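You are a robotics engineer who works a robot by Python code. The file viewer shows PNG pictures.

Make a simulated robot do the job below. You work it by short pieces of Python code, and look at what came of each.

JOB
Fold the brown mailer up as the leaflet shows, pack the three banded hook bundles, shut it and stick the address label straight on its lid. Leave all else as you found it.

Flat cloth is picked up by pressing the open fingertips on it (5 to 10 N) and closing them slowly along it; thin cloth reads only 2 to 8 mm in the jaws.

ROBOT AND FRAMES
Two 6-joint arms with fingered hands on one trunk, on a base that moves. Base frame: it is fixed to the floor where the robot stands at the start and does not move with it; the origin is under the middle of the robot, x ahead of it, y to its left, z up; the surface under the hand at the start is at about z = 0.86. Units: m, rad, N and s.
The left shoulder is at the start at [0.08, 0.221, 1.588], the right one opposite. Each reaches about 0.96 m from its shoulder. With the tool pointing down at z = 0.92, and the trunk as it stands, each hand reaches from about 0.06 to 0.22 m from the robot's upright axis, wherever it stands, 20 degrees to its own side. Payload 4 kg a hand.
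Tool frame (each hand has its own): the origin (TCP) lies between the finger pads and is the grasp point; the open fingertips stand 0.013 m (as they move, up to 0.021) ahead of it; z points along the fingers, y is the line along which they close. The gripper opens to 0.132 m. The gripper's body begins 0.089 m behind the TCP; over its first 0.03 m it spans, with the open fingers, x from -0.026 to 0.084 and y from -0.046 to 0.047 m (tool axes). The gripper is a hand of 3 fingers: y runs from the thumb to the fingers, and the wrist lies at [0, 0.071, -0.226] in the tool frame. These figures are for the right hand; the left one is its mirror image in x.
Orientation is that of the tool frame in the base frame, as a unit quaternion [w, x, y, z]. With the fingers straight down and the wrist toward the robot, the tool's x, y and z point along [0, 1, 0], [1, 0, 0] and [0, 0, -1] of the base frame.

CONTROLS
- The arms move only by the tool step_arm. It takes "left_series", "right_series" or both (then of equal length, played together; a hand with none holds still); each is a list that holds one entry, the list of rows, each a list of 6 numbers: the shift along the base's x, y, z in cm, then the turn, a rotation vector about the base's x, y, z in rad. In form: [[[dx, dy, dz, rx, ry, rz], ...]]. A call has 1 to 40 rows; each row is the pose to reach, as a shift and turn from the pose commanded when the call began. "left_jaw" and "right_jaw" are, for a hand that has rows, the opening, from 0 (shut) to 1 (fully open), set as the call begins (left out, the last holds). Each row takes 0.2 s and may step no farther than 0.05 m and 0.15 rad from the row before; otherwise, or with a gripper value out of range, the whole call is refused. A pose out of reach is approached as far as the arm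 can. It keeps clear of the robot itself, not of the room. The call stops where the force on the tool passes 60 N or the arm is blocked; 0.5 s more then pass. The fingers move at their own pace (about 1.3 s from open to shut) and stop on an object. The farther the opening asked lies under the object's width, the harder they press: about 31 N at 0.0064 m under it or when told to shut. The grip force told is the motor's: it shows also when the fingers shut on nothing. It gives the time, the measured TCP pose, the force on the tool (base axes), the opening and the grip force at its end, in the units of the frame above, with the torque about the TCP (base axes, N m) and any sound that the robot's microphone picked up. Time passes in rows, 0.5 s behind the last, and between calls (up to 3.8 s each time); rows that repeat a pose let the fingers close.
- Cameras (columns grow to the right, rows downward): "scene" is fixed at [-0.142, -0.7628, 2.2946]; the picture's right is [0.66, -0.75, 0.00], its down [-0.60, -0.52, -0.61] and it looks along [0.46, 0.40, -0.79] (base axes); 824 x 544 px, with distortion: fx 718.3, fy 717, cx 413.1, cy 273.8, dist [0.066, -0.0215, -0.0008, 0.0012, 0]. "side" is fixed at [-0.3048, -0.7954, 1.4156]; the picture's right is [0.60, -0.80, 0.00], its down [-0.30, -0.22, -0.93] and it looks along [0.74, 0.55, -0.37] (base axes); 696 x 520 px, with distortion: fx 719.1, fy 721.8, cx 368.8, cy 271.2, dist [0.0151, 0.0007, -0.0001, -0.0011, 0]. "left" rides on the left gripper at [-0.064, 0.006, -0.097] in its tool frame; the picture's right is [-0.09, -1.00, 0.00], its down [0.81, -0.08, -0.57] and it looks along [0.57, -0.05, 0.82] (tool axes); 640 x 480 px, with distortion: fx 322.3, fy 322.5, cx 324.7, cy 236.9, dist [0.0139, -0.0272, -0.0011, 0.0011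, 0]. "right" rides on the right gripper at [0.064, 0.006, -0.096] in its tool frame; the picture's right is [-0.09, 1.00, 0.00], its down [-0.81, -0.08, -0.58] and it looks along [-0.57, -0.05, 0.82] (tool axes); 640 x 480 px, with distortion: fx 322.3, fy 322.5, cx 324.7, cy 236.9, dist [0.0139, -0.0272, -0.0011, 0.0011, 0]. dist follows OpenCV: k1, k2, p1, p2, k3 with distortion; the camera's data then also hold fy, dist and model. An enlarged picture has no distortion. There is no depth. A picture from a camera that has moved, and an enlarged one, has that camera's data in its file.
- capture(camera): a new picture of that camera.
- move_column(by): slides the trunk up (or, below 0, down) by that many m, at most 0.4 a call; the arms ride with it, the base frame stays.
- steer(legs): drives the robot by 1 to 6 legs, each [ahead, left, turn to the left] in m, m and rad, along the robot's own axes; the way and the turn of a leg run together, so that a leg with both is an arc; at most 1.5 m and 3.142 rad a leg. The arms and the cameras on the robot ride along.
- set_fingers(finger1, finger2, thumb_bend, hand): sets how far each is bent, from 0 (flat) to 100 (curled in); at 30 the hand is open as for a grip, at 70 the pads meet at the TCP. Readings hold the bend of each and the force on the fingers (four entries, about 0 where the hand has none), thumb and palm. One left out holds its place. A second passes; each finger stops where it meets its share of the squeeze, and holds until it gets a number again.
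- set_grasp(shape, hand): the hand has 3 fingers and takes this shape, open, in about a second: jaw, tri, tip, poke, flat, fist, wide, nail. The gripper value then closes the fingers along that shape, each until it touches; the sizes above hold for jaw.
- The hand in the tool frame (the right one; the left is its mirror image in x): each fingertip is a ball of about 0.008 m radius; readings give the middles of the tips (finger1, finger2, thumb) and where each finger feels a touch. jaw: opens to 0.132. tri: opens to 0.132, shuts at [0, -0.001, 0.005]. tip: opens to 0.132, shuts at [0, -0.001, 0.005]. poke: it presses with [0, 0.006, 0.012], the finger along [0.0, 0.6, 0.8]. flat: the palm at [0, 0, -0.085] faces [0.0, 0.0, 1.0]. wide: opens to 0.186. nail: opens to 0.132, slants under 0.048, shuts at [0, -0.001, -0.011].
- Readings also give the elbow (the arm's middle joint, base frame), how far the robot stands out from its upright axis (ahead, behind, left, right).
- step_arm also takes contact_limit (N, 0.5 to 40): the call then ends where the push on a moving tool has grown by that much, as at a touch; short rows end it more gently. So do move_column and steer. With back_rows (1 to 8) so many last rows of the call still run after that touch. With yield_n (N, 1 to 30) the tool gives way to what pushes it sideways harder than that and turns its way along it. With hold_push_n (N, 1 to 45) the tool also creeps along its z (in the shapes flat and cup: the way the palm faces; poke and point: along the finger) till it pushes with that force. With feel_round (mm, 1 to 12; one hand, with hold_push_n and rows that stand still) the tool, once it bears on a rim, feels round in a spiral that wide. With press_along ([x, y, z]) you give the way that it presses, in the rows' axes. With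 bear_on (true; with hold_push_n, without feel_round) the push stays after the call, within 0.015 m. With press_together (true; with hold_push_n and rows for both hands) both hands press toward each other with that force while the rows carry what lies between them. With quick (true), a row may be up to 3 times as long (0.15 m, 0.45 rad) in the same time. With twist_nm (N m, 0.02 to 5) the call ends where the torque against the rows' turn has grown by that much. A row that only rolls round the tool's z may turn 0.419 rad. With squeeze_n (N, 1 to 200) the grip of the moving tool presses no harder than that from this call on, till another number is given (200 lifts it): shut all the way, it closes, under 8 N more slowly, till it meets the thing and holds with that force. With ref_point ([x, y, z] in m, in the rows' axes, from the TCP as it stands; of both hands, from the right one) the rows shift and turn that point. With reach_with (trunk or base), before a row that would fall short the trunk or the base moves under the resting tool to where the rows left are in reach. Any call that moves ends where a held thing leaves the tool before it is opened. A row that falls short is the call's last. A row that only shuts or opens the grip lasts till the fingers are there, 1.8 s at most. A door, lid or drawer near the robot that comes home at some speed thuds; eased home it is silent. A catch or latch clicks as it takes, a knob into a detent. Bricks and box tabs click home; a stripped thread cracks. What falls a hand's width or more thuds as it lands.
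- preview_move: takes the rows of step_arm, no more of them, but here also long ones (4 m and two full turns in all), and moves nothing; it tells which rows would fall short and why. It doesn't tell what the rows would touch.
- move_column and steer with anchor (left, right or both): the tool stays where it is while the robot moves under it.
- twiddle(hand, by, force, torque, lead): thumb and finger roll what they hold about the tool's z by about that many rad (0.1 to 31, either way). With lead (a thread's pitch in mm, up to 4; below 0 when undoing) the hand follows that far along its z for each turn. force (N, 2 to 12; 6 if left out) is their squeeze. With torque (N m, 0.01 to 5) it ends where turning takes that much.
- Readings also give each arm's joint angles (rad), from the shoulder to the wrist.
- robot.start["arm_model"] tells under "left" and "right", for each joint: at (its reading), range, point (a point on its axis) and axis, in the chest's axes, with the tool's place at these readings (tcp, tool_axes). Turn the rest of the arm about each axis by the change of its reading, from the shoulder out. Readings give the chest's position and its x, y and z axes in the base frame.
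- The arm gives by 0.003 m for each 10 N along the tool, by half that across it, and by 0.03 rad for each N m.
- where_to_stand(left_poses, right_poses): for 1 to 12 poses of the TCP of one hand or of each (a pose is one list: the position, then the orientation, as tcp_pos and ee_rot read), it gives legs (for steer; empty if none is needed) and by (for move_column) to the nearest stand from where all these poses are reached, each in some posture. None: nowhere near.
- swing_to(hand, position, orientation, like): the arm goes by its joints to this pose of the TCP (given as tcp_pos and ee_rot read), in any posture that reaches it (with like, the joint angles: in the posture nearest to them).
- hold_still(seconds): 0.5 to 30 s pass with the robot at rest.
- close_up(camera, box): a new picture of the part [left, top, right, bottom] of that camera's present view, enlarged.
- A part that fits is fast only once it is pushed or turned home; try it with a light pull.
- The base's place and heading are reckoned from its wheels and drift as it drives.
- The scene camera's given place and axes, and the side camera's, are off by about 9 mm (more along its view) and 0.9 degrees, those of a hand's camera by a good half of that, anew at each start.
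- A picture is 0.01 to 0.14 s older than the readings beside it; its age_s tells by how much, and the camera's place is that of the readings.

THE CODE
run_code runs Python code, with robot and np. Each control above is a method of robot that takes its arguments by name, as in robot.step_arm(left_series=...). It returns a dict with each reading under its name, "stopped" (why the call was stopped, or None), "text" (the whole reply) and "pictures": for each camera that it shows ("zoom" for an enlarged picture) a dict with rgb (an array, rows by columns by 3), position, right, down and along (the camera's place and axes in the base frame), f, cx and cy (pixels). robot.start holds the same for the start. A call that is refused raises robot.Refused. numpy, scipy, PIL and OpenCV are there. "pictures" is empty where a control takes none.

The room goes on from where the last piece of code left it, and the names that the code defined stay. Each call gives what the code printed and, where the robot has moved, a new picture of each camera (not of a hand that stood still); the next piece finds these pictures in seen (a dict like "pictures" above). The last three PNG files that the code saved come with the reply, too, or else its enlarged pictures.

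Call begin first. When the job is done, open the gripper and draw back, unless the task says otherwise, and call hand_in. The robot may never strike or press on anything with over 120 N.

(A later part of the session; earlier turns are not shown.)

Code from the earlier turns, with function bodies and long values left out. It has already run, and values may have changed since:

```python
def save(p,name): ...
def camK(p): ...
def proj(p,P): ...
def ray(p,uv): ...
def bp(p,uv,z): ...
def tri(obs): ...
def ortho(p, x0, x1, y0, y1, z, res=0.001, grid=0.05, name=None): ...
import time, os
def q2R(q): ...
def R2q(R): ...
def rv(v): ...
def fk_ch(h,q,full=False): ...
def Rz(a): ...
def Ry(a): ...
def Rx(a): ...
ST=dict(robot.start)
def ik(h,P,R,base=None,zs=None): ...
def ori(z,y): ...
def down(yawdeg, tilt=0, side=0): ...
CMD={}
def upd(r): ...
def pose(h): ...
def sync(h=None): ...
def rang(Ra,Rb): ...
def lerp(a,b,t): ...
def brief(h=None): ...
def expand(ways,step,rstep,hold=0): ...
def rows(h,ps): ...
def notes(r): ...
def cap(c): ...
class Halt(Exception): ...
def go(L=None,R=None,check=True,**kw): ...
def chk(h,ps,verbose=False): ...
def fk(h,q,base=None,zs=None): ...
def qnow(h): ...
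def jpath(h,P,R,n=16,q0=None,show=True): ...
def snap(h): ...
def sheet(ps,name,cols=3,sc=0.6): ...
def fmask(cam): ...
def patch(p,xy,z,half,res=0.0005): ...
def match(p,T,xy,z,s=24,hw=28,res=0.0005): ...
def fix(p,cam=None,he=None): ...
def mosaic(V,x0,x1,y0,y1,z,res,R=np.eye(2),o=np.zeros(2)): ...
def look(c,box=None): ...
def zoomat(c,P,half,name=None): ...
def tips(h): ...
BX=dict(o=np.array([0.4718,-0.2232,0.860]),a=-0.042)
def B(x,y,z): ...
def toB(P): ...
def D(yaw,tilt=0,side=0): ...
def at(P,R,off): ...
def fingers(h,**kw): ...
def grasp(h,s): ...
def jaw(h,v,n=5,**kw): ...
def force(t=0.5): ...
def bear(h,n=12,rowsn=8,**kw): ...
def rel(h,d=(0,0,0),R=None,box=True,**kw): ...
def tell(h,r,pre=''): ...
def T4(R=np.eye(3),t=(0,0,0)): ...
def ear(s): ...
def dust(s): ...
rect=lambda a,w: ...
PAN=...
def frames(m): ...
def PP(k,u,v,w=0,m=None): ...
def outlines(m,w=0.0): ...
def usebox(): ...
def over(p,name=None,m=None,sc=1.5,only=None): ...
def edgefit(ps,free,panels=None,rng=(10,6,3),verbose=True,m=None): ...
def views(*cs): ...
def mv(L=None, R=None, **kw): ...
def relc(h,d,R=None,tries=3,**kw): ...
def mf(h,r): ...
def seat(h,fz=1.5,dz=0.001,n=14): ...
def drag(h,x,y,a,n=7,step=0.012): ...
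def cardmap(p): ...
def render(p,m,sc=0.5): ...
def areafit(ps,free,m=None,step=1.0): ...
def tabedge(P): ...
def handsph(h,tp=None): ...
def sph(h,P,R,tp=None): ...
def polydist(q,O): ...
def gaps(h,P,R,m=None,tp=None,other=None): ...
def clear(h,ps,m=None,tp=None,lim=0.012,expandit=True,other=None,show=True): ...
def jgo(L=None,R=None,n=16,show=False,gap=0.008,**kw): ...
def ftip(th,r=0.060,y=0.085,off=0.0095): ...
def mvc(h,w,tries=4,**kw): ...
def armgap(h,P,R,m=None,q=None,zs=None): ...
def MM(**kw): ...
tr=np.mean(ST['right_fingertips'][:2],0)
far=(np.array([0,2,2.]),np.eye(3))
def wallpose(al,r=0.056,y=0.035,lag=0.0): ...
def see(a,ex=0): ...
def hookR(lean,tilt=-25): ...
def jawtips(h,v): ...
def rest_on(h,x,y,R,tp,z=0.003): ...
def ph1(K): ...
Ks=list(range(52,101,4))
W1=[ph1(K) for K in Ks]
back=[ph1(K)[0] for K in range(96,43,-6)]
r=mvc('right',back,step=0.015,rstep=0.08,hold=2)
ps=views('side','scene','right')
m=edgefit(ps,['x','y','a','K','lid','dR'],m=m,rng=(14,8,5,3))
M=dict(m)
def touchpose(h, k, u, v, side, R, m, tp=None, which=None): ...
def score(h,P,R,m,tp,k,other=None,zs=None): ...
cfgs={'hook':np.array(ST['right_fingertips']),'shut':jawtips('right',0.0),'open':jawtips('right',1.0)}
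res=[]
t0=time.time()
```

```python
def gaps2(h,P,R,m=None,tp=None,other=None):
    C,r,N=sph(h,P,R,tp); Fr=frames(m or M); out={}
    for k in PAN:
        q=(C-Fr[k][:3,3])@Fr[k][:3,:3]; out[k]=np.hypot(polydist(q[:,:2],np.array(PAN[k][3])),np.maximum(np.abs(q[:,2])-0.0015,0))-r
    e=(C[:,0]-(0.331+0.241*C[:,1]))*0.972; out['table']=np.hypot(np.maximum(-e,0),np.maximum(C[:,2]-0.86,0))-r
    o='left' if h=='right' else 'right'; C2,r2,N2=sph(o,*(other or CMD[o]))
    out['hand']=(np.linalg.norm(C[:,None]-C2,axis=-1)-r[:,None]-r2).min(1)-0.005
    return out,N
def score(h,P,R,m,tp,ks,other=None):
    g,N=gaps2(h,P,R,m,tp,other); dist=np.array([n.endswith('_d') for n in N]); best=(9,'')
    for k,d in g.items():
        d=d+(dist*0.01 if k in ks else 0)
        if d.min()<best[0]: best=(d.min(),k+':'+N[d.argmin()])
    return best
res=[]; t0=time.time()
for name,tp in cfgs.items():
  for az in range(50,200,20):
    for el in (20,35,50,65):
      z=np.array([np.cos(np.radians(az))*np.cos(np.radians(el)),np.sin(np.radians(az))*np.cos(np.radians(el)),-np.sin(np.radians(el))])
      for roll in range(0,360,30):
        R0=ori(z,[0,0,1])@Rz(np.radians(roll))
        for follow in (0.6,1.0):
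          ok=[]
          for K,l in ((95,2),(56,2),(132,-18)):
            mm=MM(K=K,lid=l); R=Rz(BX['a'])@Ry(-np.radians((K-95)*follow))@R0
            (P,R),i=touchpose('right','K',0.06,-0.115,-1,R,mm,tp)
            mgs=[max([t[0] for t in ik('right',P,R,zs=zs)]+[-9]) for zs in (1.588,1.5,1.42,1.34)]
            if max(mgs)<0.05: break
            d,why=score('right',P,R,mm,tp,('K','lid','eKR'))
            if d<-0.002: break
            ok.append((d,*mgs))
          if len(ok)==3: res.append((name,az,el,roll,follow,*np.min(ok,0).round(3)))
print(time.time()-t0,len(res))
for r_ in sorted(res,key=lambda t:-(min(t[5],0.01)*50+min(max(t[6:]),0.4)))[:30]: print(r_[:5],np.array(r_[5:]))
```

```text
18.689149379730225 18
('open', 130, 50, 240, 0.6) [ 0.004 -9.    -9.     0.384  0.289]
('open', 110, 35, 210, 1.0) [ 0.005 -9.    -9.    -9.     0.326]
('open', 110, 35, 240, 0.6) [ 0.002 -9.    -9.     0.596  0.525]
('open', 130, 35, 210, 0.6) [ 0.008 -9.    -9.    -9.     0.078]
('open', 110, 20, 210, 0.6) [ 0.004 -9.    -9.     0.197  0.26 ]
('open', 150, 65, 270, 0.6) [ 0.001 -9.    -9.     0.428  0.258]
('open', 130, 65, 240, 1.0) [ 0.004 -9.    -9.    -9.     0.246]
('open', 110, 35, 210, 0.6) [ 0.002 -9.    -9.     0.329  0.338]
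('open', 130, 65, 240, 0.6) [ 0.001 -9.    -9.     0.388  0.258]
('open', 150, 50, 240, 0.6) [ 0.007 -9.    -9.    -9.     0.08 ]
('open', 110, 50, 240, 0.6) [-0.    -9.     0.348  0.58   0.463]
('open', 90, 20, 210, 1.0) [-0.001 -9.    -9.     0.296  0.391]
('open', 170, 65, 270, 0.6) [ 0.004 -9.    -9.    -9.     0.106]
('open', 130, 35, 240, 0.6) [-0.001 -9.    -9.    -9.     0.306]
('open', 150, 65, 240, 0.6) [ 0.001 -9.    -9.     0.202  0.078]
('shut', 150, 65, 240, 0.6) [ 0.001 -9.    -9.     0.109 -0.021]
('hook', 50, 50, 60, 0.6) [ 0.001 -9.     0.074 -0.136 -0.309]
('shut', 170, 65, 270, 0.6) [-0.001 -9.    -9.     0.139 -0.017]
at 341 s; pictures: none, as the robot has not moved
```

```python
cf2={'flat':np.array([[0.012,0.100,-0.011],[-0.012,0.100,-0.011],[0,-0.04,0.004]]),'mid':np.array([[0.012,0.088,-0.002],[-0.012,0.088,-0.002],[0,-0.04,0.004]])}
def R0f(az,el,roll):
    z=np.array([np.cos(np.radians(az))*np.cos(np.radians(el)),np.sin(np.radians(az))*np.cos(np.radians(el)),-np.sin(np.radians(el))])
    return ori(z,[0,0,1])@Rz(np.radians(roll))
res=[]
for name,tp in cf2.items():
  for az in (70,85,100,115):
    for el in (30,40,50,60):
      for roll in (195,210,225,240,255):
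        for follow in (0.6,0.8,1.0):
          ok=[]
          for K,l in ((95,2),(56,2),(132,-30)):
            mm=MM(K=K,lid=l); R=Rz(BX['a'])@Ry(-np.radians((K-95)*follow))@R0f(az,el,roll)
            (P,R),i=touchpose('right','K',0.06,-0.115,-1,R,mm,tp)
            mgs=[max([t[0] for t in ik('right',P,R,zs=zs)]+[-9]) for zs in (1.588,1.54,1.5,1.46)]
            if max(mgs)<0.05: break
            d,why=score('right',P,R,mm,tp,('K','lid','eKR'))
            if d<-0.001: break
            ok.append((d,*mgs))
          if len(ok)==3: res.append((name,az,el,roll,follow,*np.min(ok,0).round(3)))
for r_ in sorted(res,key=lambda t:-(min(t[5],0.01)*60+0.3*sum(np.array(t[6:])>0.1)))[:16]: print(r_[:5],np.array(r_[5:]))
for yaw in (-90,-105):
  for lean in (0,6):
    for x in (-0.025,-0.012):
        tp=jawtips('left',1.0 if yaw==-90 else 0.6); R=Rz(BX['a'])@Ry(-np.radians(lean))@down(yaw); P,R=rest_on('left',x,0.04,R,tp)
        g=gaps('left',P,R,MM(K=132,lid=-60),tp,far)
        for l in range(0,-70,-4):
            if all(min(gaps('left',P,R,MM(K=132,lid=ll),tp,far)[k][0] for k in ('lid','tuck','dL','dR'))>0 for ll in range(l,-70,-8)): break
        gg=gaps('left',P,R,MM(K=132,lid=l+4),tp,far)
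        print(yaw,lean,x,'F %.0f K %.0f lid %d'%(g['F'][0]*1e3,g['K'][0]*1e3,l),gg['lid'],gg['tuck'],[round(armgap('left',P,R,zs=zs)[0],2) for zs in (1.588,1.54,1.5,1.46)])
```

```text
('flat', 100, 40, 225, 0.6) [ 0.001 -9.    -9.     0.256  0.707]
('flat', 100, 50, 240, 0.6) [ 0.001 -9.    -9.     0.477  0.757]
('mid', 100, 40, 255, 0.6) [ 0.001 -9.    -9.     0.356  0.75 ]
('mid', 100, 60, 225, 0.8) [ 0.001 -9.    -9.     0.335  0.602]
('mid', 100, 60, 240, 0.8) [ 0.001 -9.    -9.     0.289  0.605]
('mid', 115, 60, 240, 0.6) [ 0.001 -9.    -9.     0.299  0.642]
('mid', 115, 60, 255, 0.6) [ 0.001 -9.    -9.     0.218  0.558]
('flat', 85, 30, 225, 0.8) [-0.    -9.    -9.     0.566  0.771]
('flat', 85, 40, 225, 0.8) [-0.    -9.    -9.     0.637  0.764]
('flat', 85, 40, 240, 0.8) [ 0.    -9.    -9.     0.599  0.774]
('flat', 85, 50, 225, 0.8) [ 0.    -9.    -9.     0.663  0.67 ]
('flat', 85, 60, 225, 0.8) [ 0.    -9.    -9.     0.649  0.598]
('flat', 100, 40, 210, 0.6) [ 0.    -9.    -9.     0.454  0.575]
('flat', 100, 50, 225, 0.6) [ 0.    -9.    -9.     0.549  0.712]
('flat', 100, 60, 225, 0.6) [-0.    -9.    -9.     0.667  0.667]
('flat', 100, 60, 240, 0.6) [ 0.    -9.    -9.     0.622  0.602]
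-90 0 -0.025 F 29 K 28 lid -44 (np.float64(0.0012025079005096861), np.str_('box')) (np.float64(-0.011864108906407538), np.str_('wrist')) [0.28, 0.15, 0.06, -0.04]
-90 0 -0.012 F 30 K 15 lid -52 (np.float64(-0.0022414417340113468), np.str_('box')) (np.float64(0.0007195168660846796), np.str_('wrist')) [0.3, 0.17, 0.07, -0.02]
-90 6 -0.025 F 24 K 32 lid -40 (np.float64(0.007517260055186343), np.str_('box')) (np.float64(-0.0014827399448136686), np.str_('wrist')) [0.32, 0.2, 0.1, 0.01]
-90 6 -0.012 F 22 K 19 lid -44 (np.float64(-0.00026543277246832836), np.str_('box')) (np.float64(-0.0012467603103550676), np.str_('wrist')) [0.33, 0.21, 0.12, 0.03]
-105 0 -0.025 F 19 K 24 lid -40 (np.float64(-0.0011272438605807369), np.str_('box')) (np.float64(-0.006702435619213673), np.str_('wrist')) [0.41, 0.29, 0.2, 0.11]
-105 0 -0.012 F 30 K 12 lid -48 (np.float64(-0.004416334453201481), np.str_('box')) (np.float64(0.006405119145177267), np.str_('wrist')) [0.43, 0.31, 0.21, 0.12]
-105 6 -0.025 F 18 K 29 lid -32 (np.float64(-0.0009923081722272454), np.str_('box')) (np.float64(-0.010781107470619715), np.str_('wrist')) [0.44, 0.33, 0.24, 0.16]
-105 6 -0.012 F 24 K 16 lid -40 (np.float64(-0.002966525935214851), np.str_('box')) (np.float64(0.003834486785121008), np.str_('wrist')) [0.46, 0.35, 0.26, 0.17]
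at 341 s; pictures: none, as the robot has not moved
```

```python
w=[(CMD['right'][0]+Rz(BX['a'])@[0,-0.05,0],None),(CMD['right'][0]+Rz(BX['a'])@[-0.02,-0.15,0.03],None)]
clear('right',w); go(R=w,quiet=True)
def lift(h,d,**kw):
    relc(h,np.array(d)*0.3,**kw); sync(h); r=relc(h,np.array(d)*0.7,**kw); return r
lift('left',(0,0,0.035))
Rl=D(-100); jaw('left',0.8,3)
Ph,_=rest_on('left',-0.015,0.045,Rl,None)
w=[(Ph+[0,0,0.035],Rl)]; clear('left',w); go(L=w,quiet=True)
grasp('right','jaw'); jaw('right',0.5,5); fingers('right',finger1=15,finger2=15); force(1.0); print(ST['right_fingertips'])
r=upd(robot.move_column(by=1.48-ST['chest position'][2],anchor='both')); print(notes(r),r['stopped'],ST['chest position']); sync(); brief()
```

```text
right gaps: dR 7mm(f1_d@0/21)
left gaps: clear
right tips [[0.0115, 0.0829, -0.0001], [-0.0128, 0.0833, -0.0004], [-0.0003, -0.0415, 0.0041]] [22.0, 21.0, 50.0]
[[0.0121, 0.0889, -0.0019], [-0.0122, 0.0896, -0.0017], [-0.0003, -0.0415, 0.0041]]
 None [0.001, -0.2012, 1.4795]
L p [ 0.4108 -0.1512  0.9074] z [ 0.01  0.02 -1.  ] y [-0.3  -0.95 -0.02] F [-0.9, 0.5, 0.5] op 0.1053 fing [0.1, 0.0, 0.0, 0.1, 0.0, 0.0]
R p [ 0.5299 -0.5099  1.0214] z [ 0.85  0.32 -0.41] y [ 0.26 -0.95 -0.19] F [0.0, 0.1, 0.8] op 0.1168 fing [0.0, 0.0, 0.0, 0.0, 0.0, 0.1]
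at 357 s; pictures: scene, right, left, side
```

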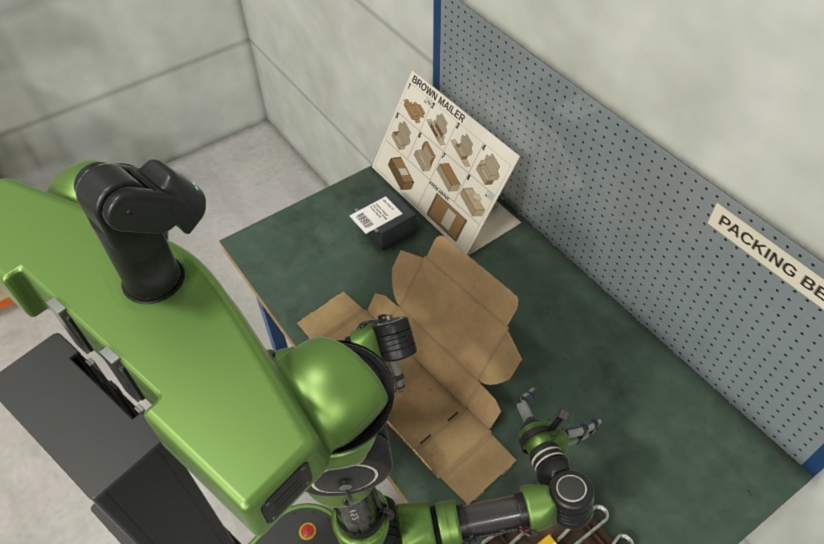

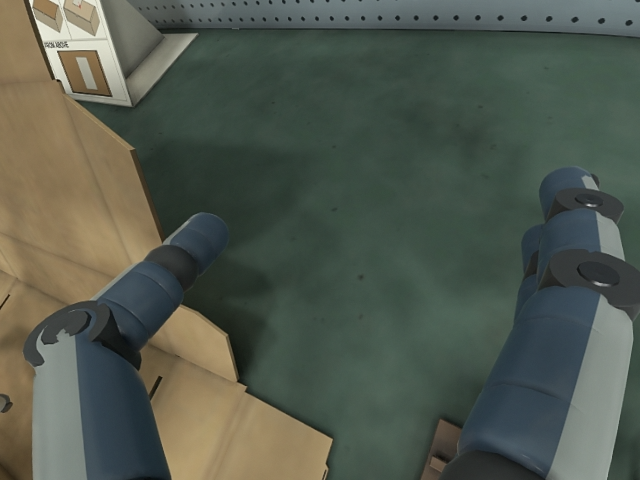

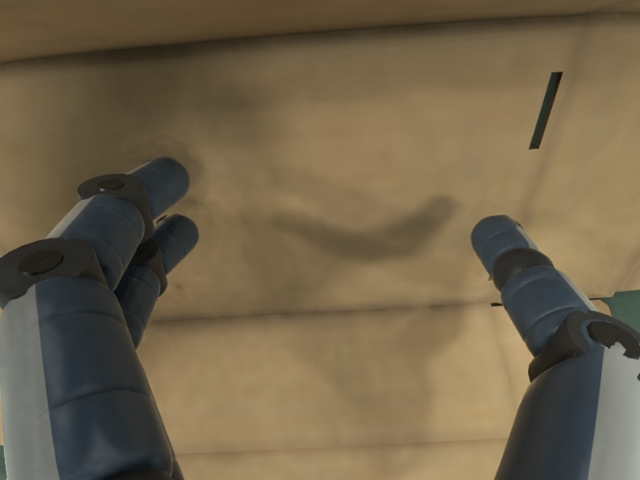

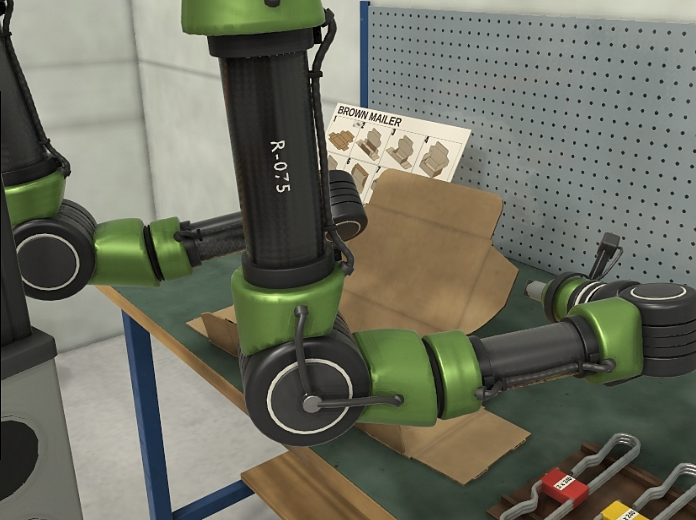

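```python
def hold(h,x,y,R,n=30):
    Ph,_=rest_on(h,x,y,R,None)
    r=go(**{'L' if h=='left' else 'R':[(Ph+[0,0,0.012],R)]},step=0.015,quiet=True)
    r=go(**{'L' if h=='left' else 'R':[(Ph-[0,0,0.006],R)]},step=0.005,contact_limit=5,quiet=True)
    r=upd(robot.step_arm(**{h+'_series':[[[0]*6]*7]},hold_push_n=n,bear_on=True,press_along=[0,0,-1])); sync(h); print('holding',r[h+'_force'],ST[h+'_finger forces'])
hold('left',-0.015,0.045,Rl)
ps=views('side','scene','right'); M=edgefit(ps,['x','y','a','K','lid','dR']); usebox()
def ph2(K,l=None,off=0.0,par=(105,55,240,0.7)):
    mm=MM(K=K,lid=(2 if K<100 else 2-(K-100)*1.5) if l is None else l); R=Rz(BX['a'])@Ry(-np.radians((min(K,135)-95)*par[3]))@R0f(*par[:3])
    (P,R),i=touchpose('right','K',0.06,-0.113,-1,R,mm,which=[0,1]); return (P-frames(mm)['K'][:3,2]*off,R),mm
for K in (56,75,95,115,132,140):
    (P,R),mm=ph2(K); print(K,score('right',P,R,mm,None,('K','lid','eKR')),armgap('right',P,R,mm))
print(qnow('right'))
s0=ph2(56,off=0.012)[0]; s1=(s0[0]+Rz(BX['a'])@[0.02,-0.11,0.03],s0[1])
w=jpath('right',*s1); clear('right',w,expandit=False); CMDs=CMD['right']; CMD['right']=s1; clear('right',[s0]); CMD['right']=CMDs; print(ik('right',*s1))
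```

```text
holding [-3.8, 4.4, 30.0] [4.1, 14.1, 0.0, 0.1, 11.8, 0.0]
{'x': 0.4213, 'y': -0.194, 'a': -7.7, 'K': 55.5, 'lid': 2.7, 'dR': 11.0} n [222, 301, 63] med 0.48
56 (np.float64(0.0023303133394262203), 'lid:f2_m') (0.5526138950561998, np.float64(0.013510523651539597), array([ 0.0624,  0.6265,  0.5875, -2.0885,  1.2109, -0.6502]))
75 (np.float64(0.004220429495317913), 'lid:f2_m') (0.7391720129164101, np.float64(0.01792104842100585), array([ 0.0555,  0.3592,  1.1443, -2.1232,  1.2316, -0.5917]))
95 (np.float64(0.006142912294112948), 'lid:f2_m') (0.74997860906115, np.float64(0.026547715916410267), array([ 0.0449,  0.1654,  1.4836, -2.1124,  1.1717, -0.6756]))
115 (np.float64(0.005885197837918261), 'lid:f2_m') (0.8044133984714477, np.float64(0.02509055276296858), array([ 0.0298, -0.0147,  1.7147, -2.0579,  1.0659, -0.8547]))
132 (np.float64(-0.0040988967633312536), 'lid:box') (0.7293274109875458, np.float64(0.01926233332597841), array([ 0.0123, -0.1624,  1.8363,  1.1884, -0.954 ,  2.045 ]))
140 (np.float64(-0.016), 'lid:box') (0.715126793811069, np.float64(0.023497775956503368), array([ 0.0071, -0.1981,  1.8505,  1.2217, -0.9288,  1.9802]))
[ 0.695 -0.066  1.737  1.391 -1.763  0.49 ]
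Traceback (most recent call last):
  File "code56", line 16, in <module>
    w=jpath('right',*s1); clear('right',w,expandit=False); CMDs=CMD['right']; CMD['right']=s1; clear('right',[s0]); CMD['right']=CMDs; print(ik('right',*s1))
  File "code11", line 14, in jpath
    if not s: raise Halt('no ik %s'%ik(h,P,R))
              ^^^^^^^^^^^^^^^^^^^^^^^^^^^^^^^^
Halt: no ik []
at 362 s; pictures: scene, left, side
```

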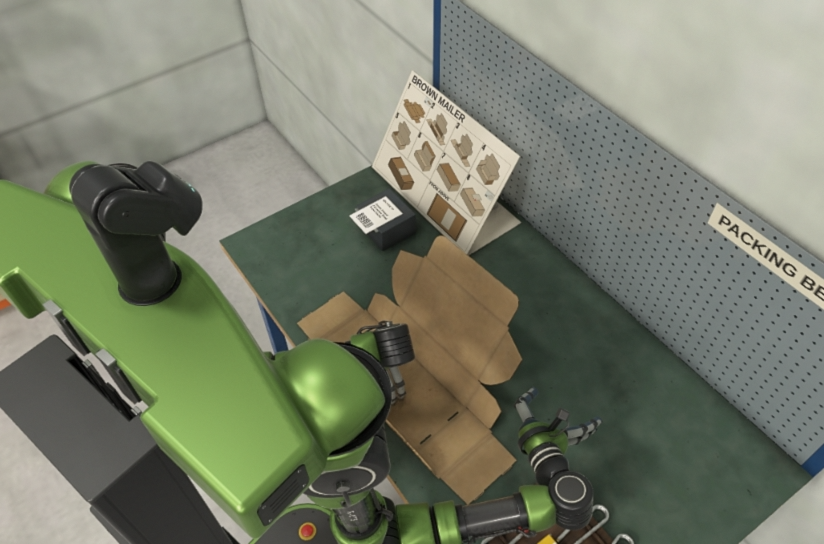

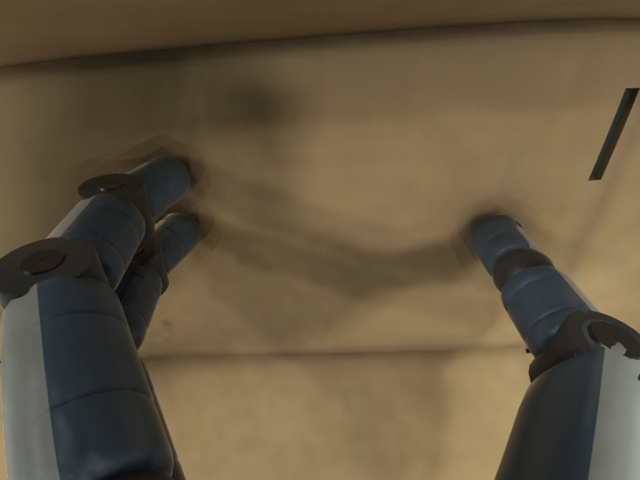

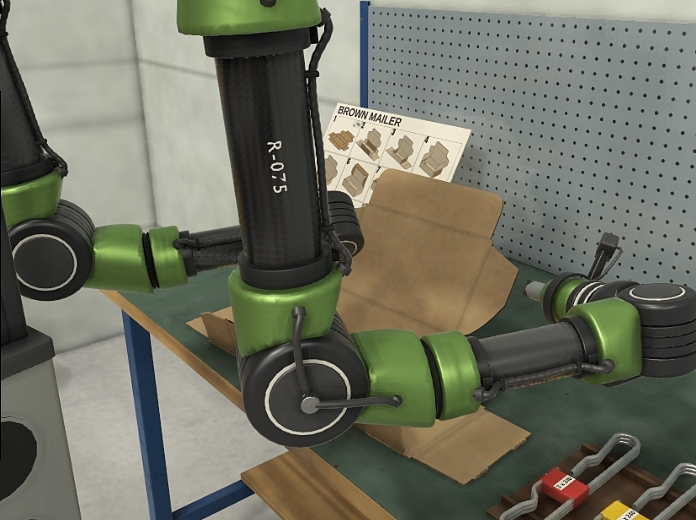

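```python
def ph2(K,l=None,off=0.0,par=(105,55,240,0.7),Ksat=98):
    mm=MM(K=K,lid=(2 if K<100 else 2-(K-100)*1.6) if l is None else l); R=Rz(BX['a'])@Ry(-np.radians((min(K,Ksat)-95)*par[3]))@R0f(*par[:3])
    (P,R),i=touchpose('right','K',0.06,-0.113,-1,R,mm,which=[0,1]); return (P-frames(mm)['K'][:3,2]*off,R),mm
for K in (95,115,132,140,148):
    (P,R),mm=ph2(K,l=max(-50,2-(K-100)*1.6) if K>100 else 2); print(K,score('right',P,R,mm,None,('K','lid','eKR')),armgap('right',P,R,mm)[:2])
s0=ph2(56,off=0.010)[0]
for d in ([0,-0.09,0.03],[-0.01,-0.10,0.05],[0,-0.12,0.06]):
    s1=(s0[0]+Rz(BX['a'])@d,s0[1]); print(d,[(round(a,2),b.round(2)) for a,b in ik('right',*s1)],score('right',*s1,M,None,()))
```

```text
95 (np.float64(0.006142912294112948), 'lid:f2_m') (0.74997860906115, np.float64(0.026547715916410267))
115 (np.float64(0.009644373435790348), 'lid:f2_m') (0.7519663095056814, np.float64(0.028108327073513073))
132 (np.float64(0.00936433083921512), 'lid:f2_m') (0.7559994778760877, np.float64(0.025437169878133686))
140 (np.float64(0.010000000000000004), 'K:f2_d') (0.7602673910009101, np.float64(0.032650449597766085))
148 (np.float64(-0.0010237828501633), 'lid:f2_m') (0.7382147350475878, np.float64(0.04063030709425891))
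[0, -0.09, 0.03] [(0.52, array([ 0.22,  0.62,  0.68,  1.01, -1.39,  2.49])), (0.62, array([ 0.22,  0.62,  0.68, -2.14,  1.39, -0.66]))] (np.float64(0.01397128317396442), 'eKR:f2_d')
[-0.01, -0.1, 0.05] [(0.43, array([ 0.24,  0.54,  0.87,  0.99, -1.46,  2.57])), (0.54, array([ 0.24,  0.54,  0.87, -2.15,  1.46, -0.57]))] (np.float64(0.023946145369238545), 'dR:f2_m')
[0, -0.12, 0.06] [(0.45, array([ 0.27,  0.59,  0.83,  0.98, -1.49,  2.56])), (0.52, array([ 0.27,  0.59,  0.83, -2.16,  1.49, -0.59]))] (np.float64(0.03926074131688328), 'dR:f2_d')
at 362 s; pictures: none, as the robot has not moved
```

```python
s1=(s0[0]+Rz(BX['a'])@[0,-0.12,0.06],s0[1]); s2=(s0[0]+Rz(BX['a'])@[-0.01,-0.17,0.10],s0[1])
jgo(R=s2,show=True,gap=0.015,n=24)
w=[s1,(s0[0]+Rz(BX['a'])@[0.006,-0.05,0.012],s0[1]),s0]; chk('right',w,True); print(clear('right',w))
go(R=w,step=0.012,quiet=True,hold=1); brief('right')
```

```text
right tips min [ 0.5    -0.5868  0.8887] max [ 0.642  -0.4038  1.0228] q [ 0.36  0.55  1.    0.98 -1.64  2.62]
right margin 0.35 jump 0.17 worst [ 0.06  0.72  0.39  1.09 -1.16  2.39] end [ 0.06  0.72  0.39  1.09 -1.16  2.39]
right gaps: K 9mm(f2_d@23/27), eKR 6mm(f2_d@17/27), lid 11mm(f2_d@24/27), dR 11mm(f2_d@24/27), table 9mm(th_d@26/27)
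0.00594744809613614
R p [ 0.6107 -0.2844  0.883 ] z [-0.43  0.62 -0.66] y [-0.86 -0.51  0.08] F [0.1, 0.9, -0.8] op 0.1168 fing [0.0, 0.0, 0.1, 0.0, 0.0, 0.0]
at 372 s; pictures: scene, right, side
```

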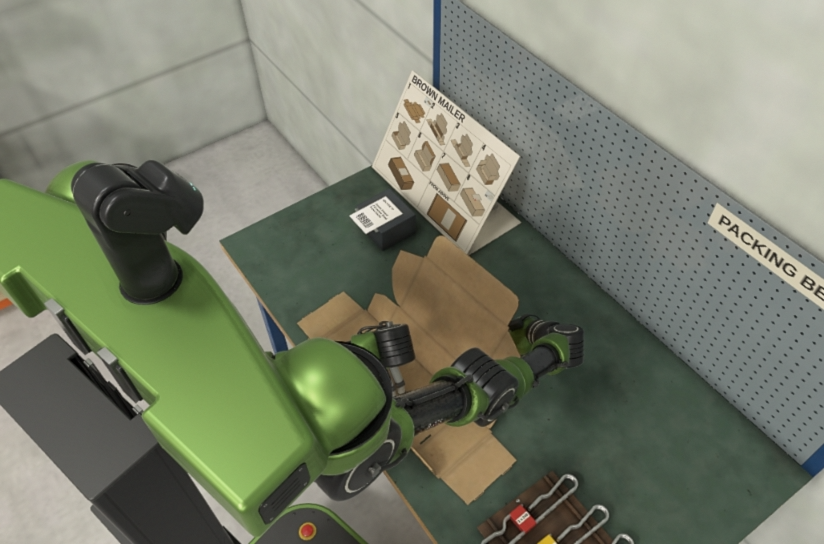

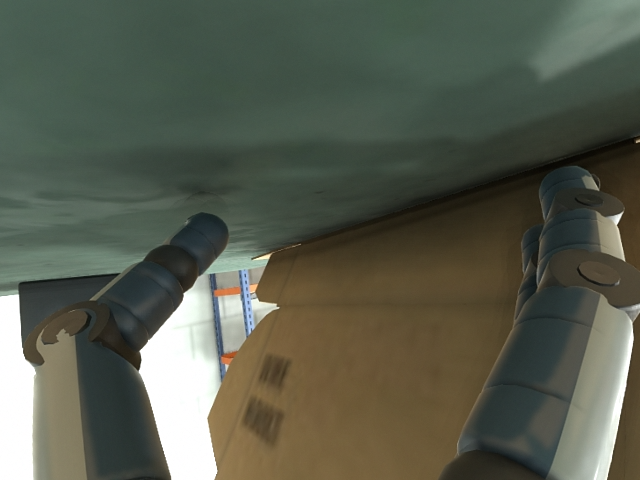

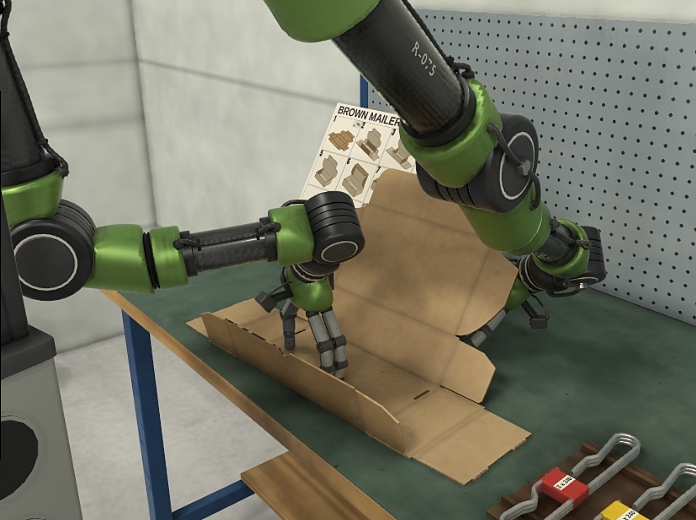

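```python
Kc=56
def pushK(Kt,guess):
    global Kc
    Ks=list(np.linspace(Kc,Kt,max(2,int(abs(Kt-Kc)/5)+1)))[1:]; Kc=Kt
    r=mvc('right',[ph2(K)[0] for K in Ks],step=0.008,rstep=0.07,hold=2); print(Kt,'F',mf('right',r),ST['right_finger forces'],'L',r['left_mean force'],r['stopped'] or '')
    ps=views('side','scene','right'); m=edgefit(ps,['x','y','a','K','lid','tuck'],m=MM(**guess),rng=(14,10,6,3)); return ps,m
ps,m=pushK(100,dict(K=95,lid=2))
M.update({k:m[k] for k in 'xya'}); usebox()
ps,m=pushK(120,dict(K=110,lid=-20))
over(ps[0],'a.png',m)
```

```text
100 F [3.4847 0.2007 0.13  ] [0.1, 3.6, 0.0, 0.1, 0.1, 0.0] L [-3.64, 3.71, 29.09] 
{'x': 0.4218, 'y': -0.1943, 'a': -7.6, 'K': 97.0, 'lid': 0.8, 'tuck': 1.1} n [200, 211, 82] med 0.48
120 F [10.8642 -2.0133  2.66  ] [0.1, 11.1, 0.0, 0.0, 0.0, 0.0] L [-4.79, 3.54, 30.41] 
{'x': 0.4216, 'y': -0.1942, 'a': -7.8, 'K': 112.7, 'lid': -20.6, 'tuck': -24.8} n [174, 123, 53] med 0.49
at 378 s; pictures: scene, right, side, a.png
```

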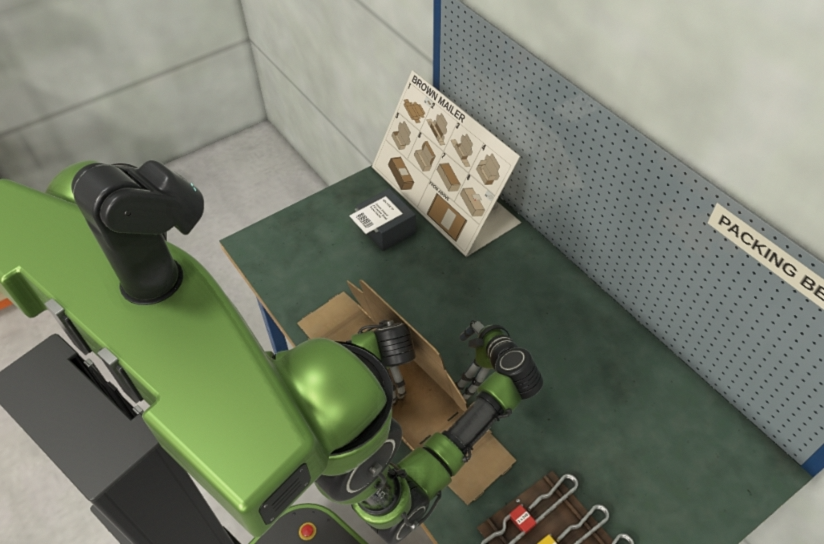

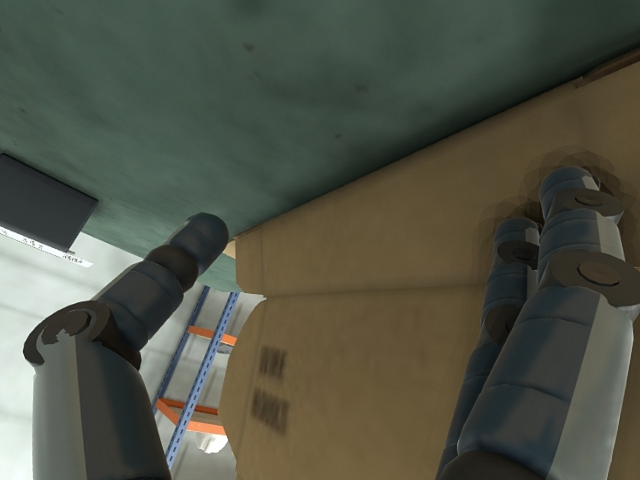

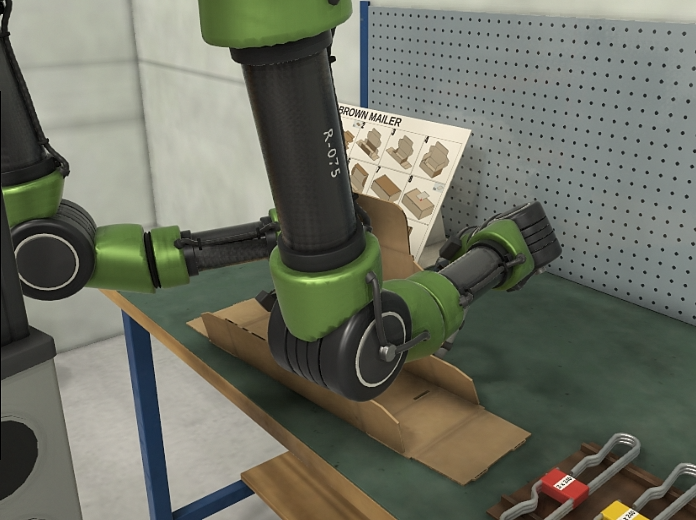

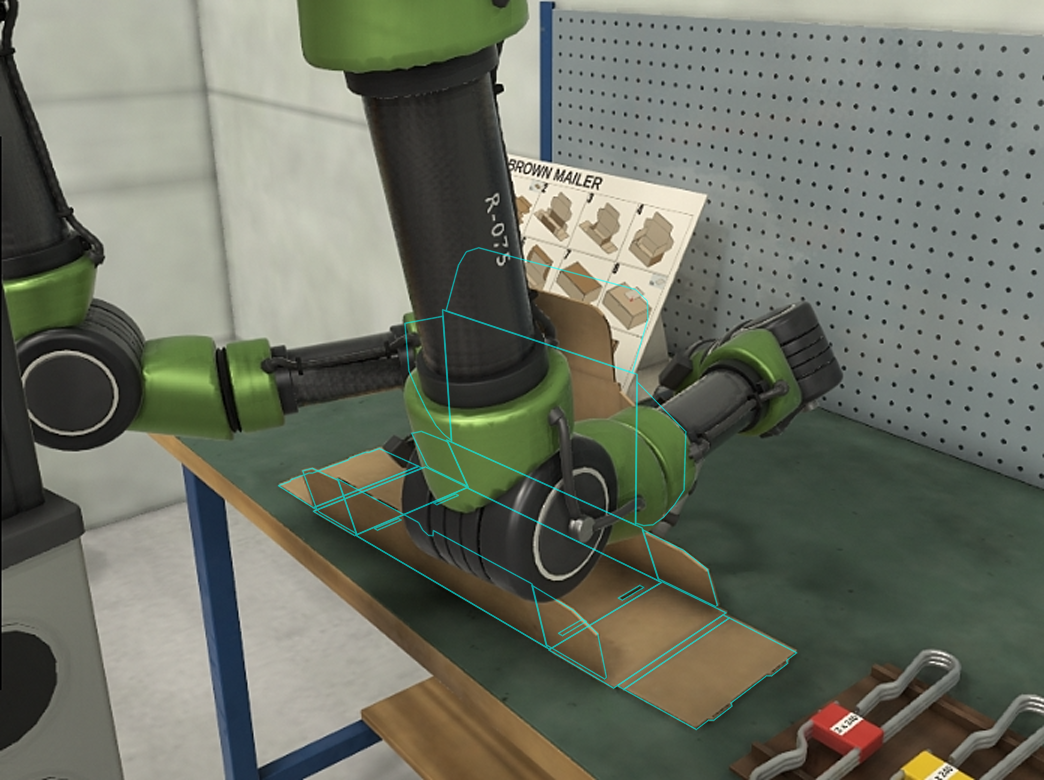

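```python
m=edgefit(ps,['K','lid','tuck'],m=MM(K=113,lid=-14,tuck=-3),rng=(10,6,3))
ps,m=pushK(134,dict(K=124,lid=-30,tuck=-5))
m=edgefit(ps,['K','lid','tuck'],m=areafit(ps[:1]+ps[2:],['lid','tuck'],m=m,step=0.5),rng=(8,5,3))
over(ps[0],'a.png',m); over(ps[2],'b.png',m)
```

```text
{'K': 113.6, 'lid': -13.4, 'tuck': 0.1} n [180, 203, 75] med 0.5
134 F [12.9223  0.0184  5.67  ] [0.0, 13.7, 0.0, 0.0, 0.0, 0.0] L [-6.79, 2.32, 31.29] 
{'x': 0.4173, 'y': -0.1953, 'a': -9.3, 'K': 120.8, 'lid': -24.3, 'tuck': -0.2} n [190, 188, 66] med 0.47
{'K': 120.6, 'lid': -23.8, 'tuck': -21.1} n [172, 139, 67] med 0.5
at 380 s; pictures: scene, right, side, a.png, b.png
```

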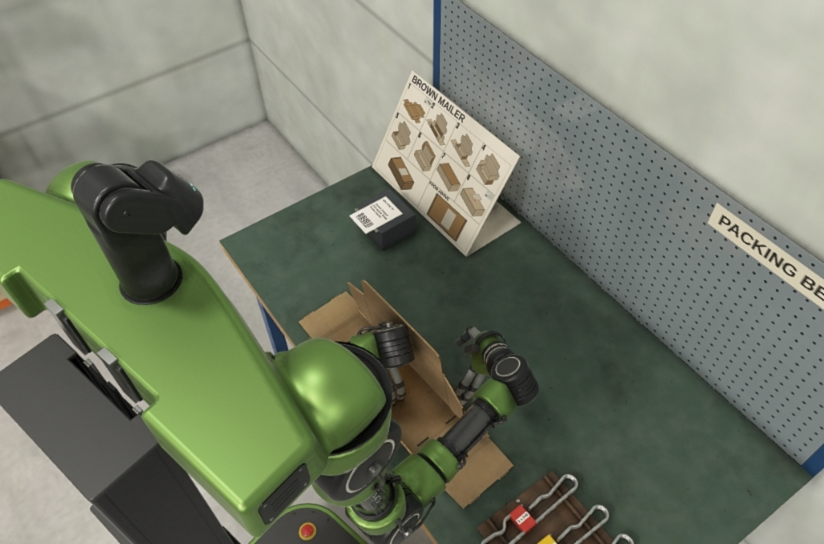

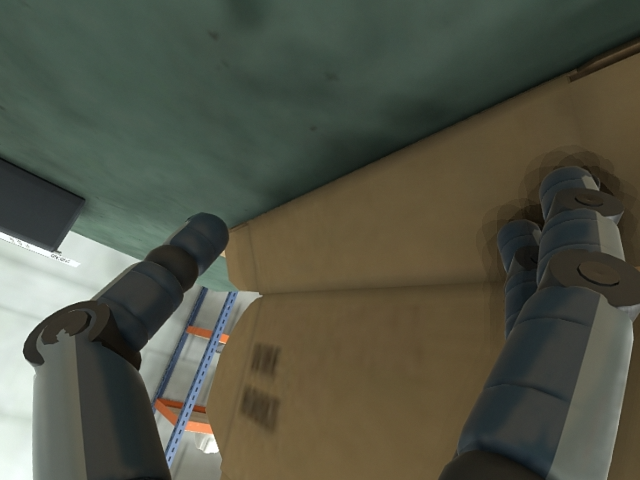

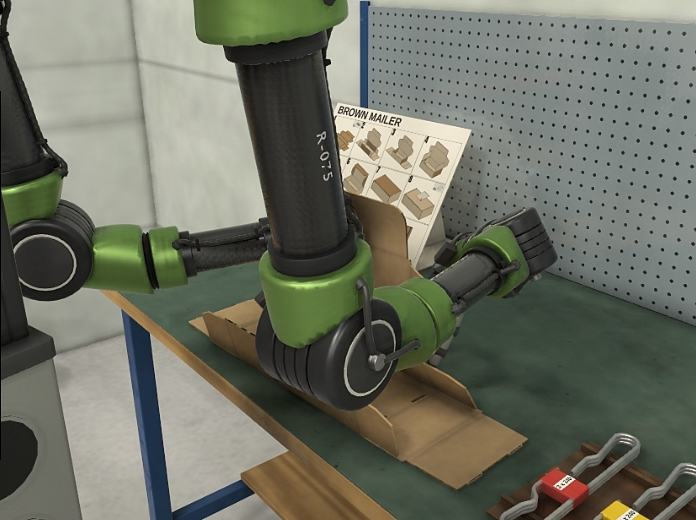

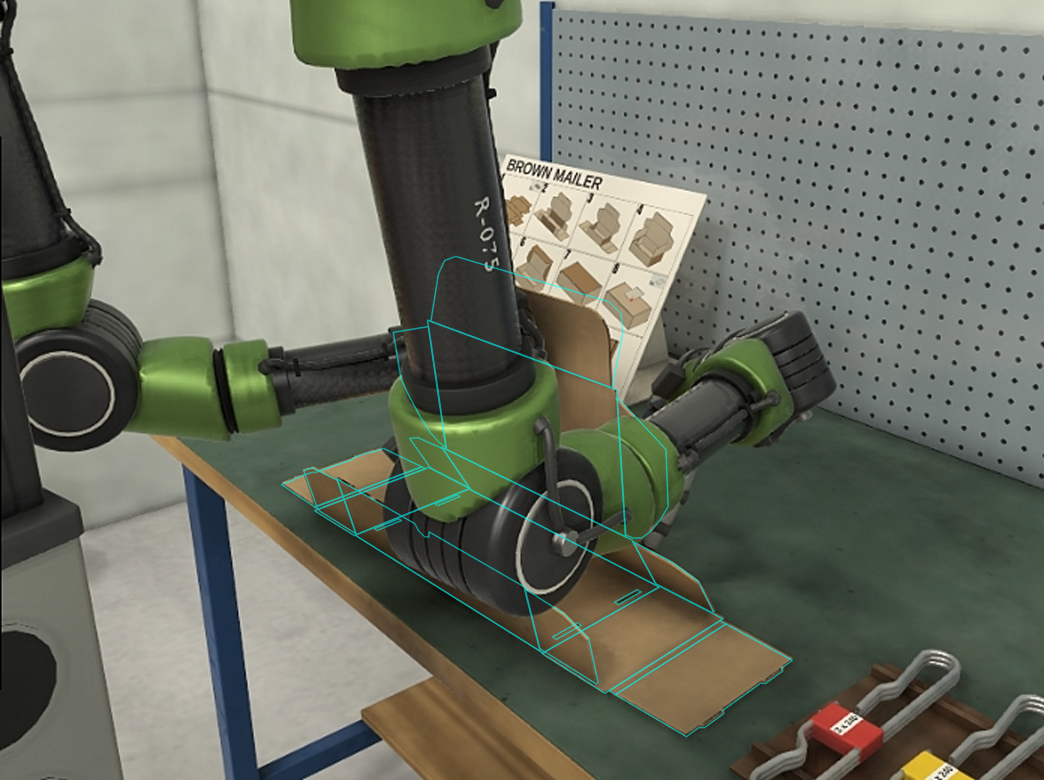

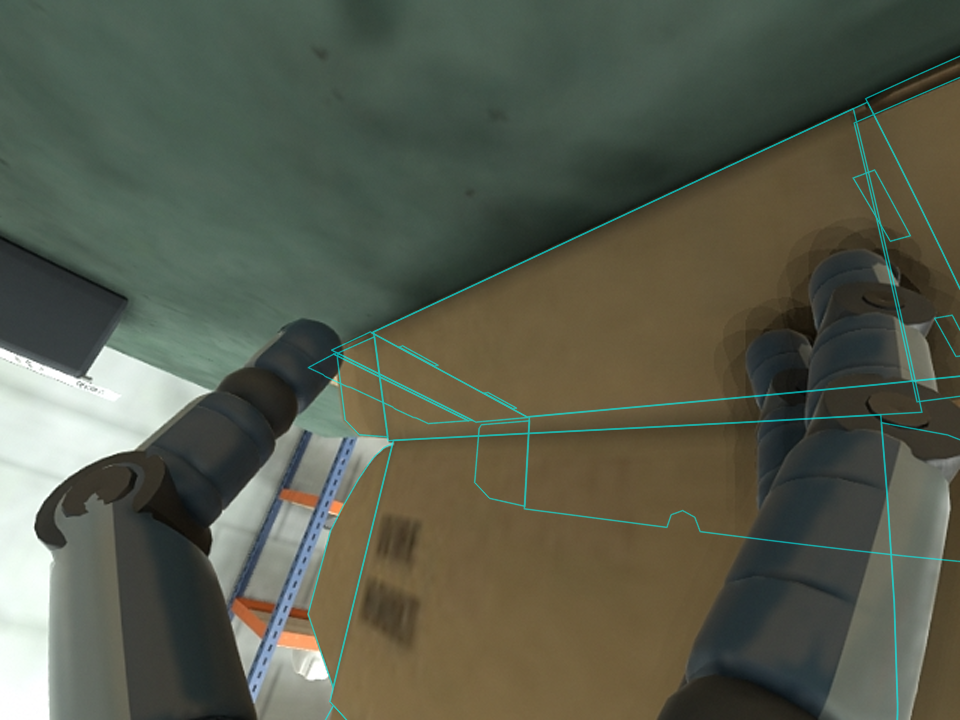

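```python
M.update(x=0.4173,y=-0.1953,a=-9.3,tuck=0); usebox()
def ph2(K,l=None,off=0.0,par=(110,55,240,0.7),Ksat=96,v=-0.055,u=0.062):
    mm=MM(K=K,lid=(2 if K<100 else max(-45,2-(K-100)*1.3)) if l is None else l); R=Rz(BX['a'])@Ry(-np.radians((min(K,Ksat)-95)*par[3]))@R0f(*par[:3])
    (P,R),i=touchpose('right','K',u,v,-1,R,mm,which=[0,1]); return (P-frames(mm)['K'][:3,2]*off,R),mm
for K in (80,95,115,132,140):
    (P,R),mm=ph2(K); print(K,score('right',P,R,mm,None,('K','lid','eKR')),armgap('right',P,R,mm)[:2])
```

```text
80 (np.float64(0.002924995068888452), 'lid:f2_m') (0.7474535778603513, np.float64(0.0001529442881669646))
95 (np.float64(0.0043013582553436906), 'lid:f2_m') (0.7315261927583978, np.float64(0.008766795663112004))
115 (np.float64(0.008169911292495951), 'lid:f2_m') (0.7244029848103142, np.float64(0.013068225137448528))
132 (np.float64(0.00924277714957907), 'lid:f2_m') (0.7266486978145408, np.float64(0.017544334312467533))
140 (np.float64(-0.0007870553962454618), 'lid:f2_m') (0.6942096011956203, np.float64(0.006343382215565241))
at 380 s; pictures: none, as the robot has not moved
```

```python
mvc('right',[ph2(K,v=-0.113,u=0.06)[0] for K in (120,110,100,92,85)]+[ph2(85,v=-0.10,off=0.006)[0],ph2(88,v=-0.06,off=0.006)[0]],step=0.01,rstep=0.07,hold=1)
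r=upd(robot.step_arm(left_series=[[[0]*6]*6],hold_push_n=42,bear_on=True,press_along=[0,0,-1])); sync('left'); print(r['left_force'])
Kc=88
ps,m=pushK(125,dict(K=118,lid=-21,tuck=0))
ps,m=pushK(138,dict(K=128,lid=-34,tuck=0))
over(ps[0],'a.png',m)
```

```text
[-8.9, 4.4, 41.4]
125 F [10.1276 -2.6887  2.14  ] [0.0, 10.0, 0.1, 0.0, 0.0, 0.1] L [-8.46, 4.08, 40.87] 
{'x': 0.418, 'y': -0.1953, 'a': -9.3, 'K': 120.1, 'lid': -23.0, 'tuck': -0.2} n [197, 187, 64] med 0.49
138 F [13.0151 -1.8814  5.12  ] [0.0, 13.1, 0.0, 0.0, 0.1, 0.0] L [-8.4, 3.4, 40.75] 
{'x': 0.419, 'y': -0.1954, 'a': -9.5, 'K': 132.1, 'lid': -40.0, 'tuck': 0.0} n [196, 182, 60] med 0.49
at 389 s; pictures: scene, right, left, side, a.png
```

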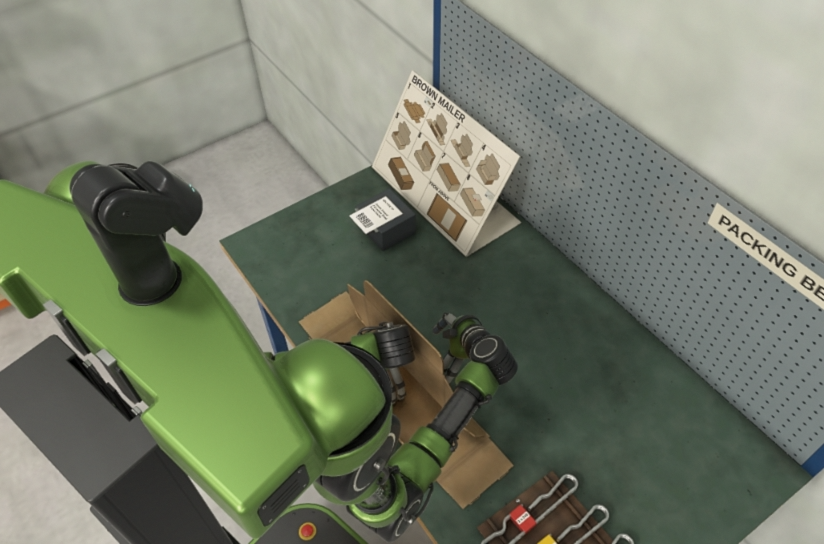

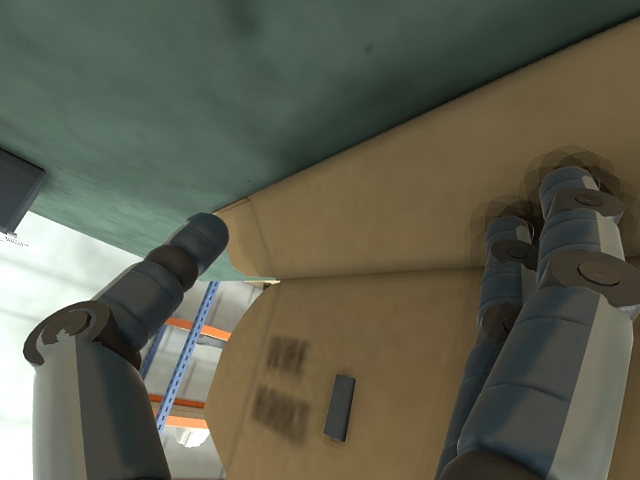

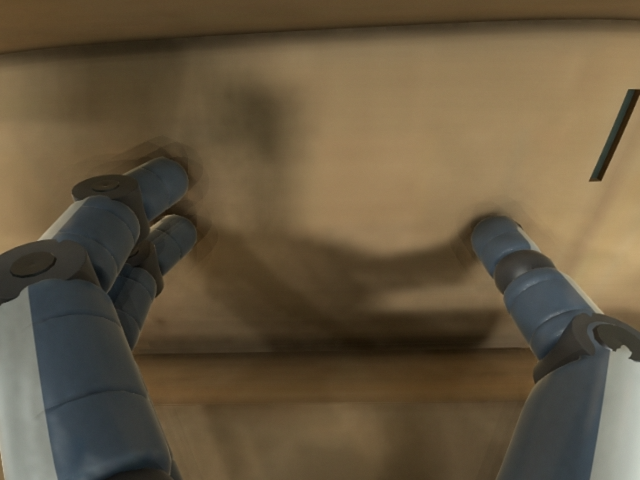

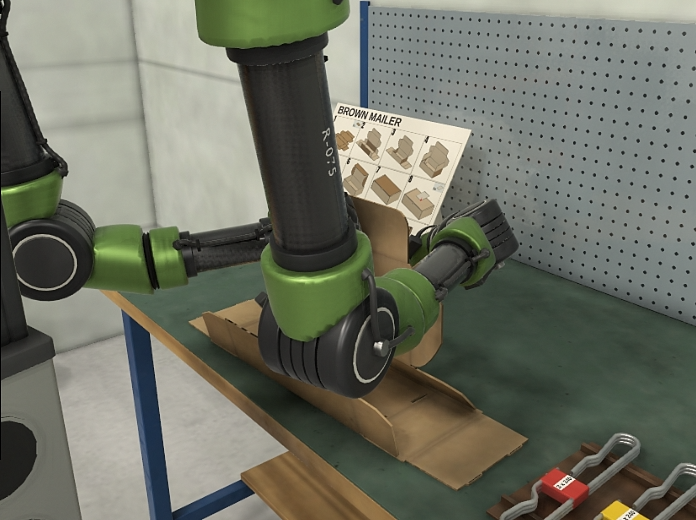

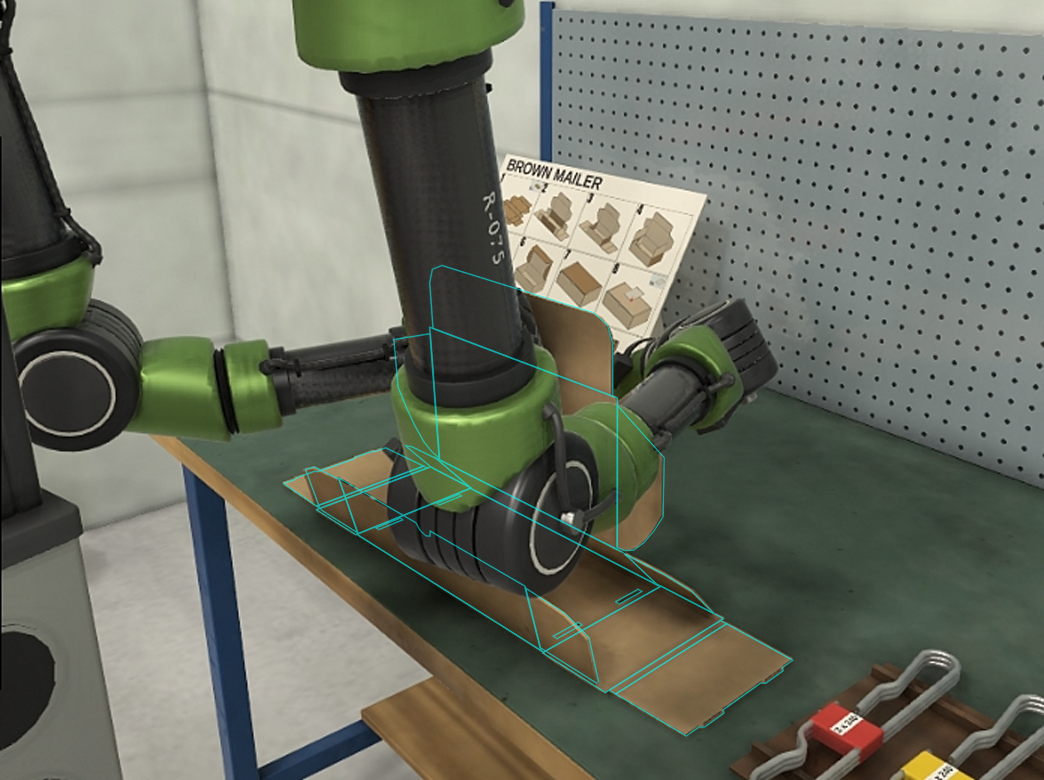

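```python
M.update(x=0.419,y=-0.1954,a=-9.5); usebox()
mvc('right',[ph2(K)[0] for K in (130,120,110,100,90)]+[ph2(84,off=0.004)[0],ph2(80,v=-0.10,off=0.008)[0],ph2(76,v=-0.17,off=0.012)[0]],step=0.01,rstep=0.07,hold=2); print(ST['right_finger forces'])
ps=views('side','scene','right'); m=edgefit(ps,['x','y','a','K','lid','tuck','dR'],m=MM(K=90,lid=-12,dR=9),rng=(14,10,6,3))
over(ps[1],'a.png',m); over(ps[2],'b.png',m)
```

```text
[0.0, 0.0, 0.0, 0.0, 0.0, 0.0]
{'x': 0.4189, 'y': -0.196, 'a': -9.3, 'K': 91.8, 'lid': -15.1, 'tuck': -1.2, 'dR': 10.7} n [186, 224, 98] med 0.5
at 395 s; pictures: scene, right, side, a.png, b.png
```

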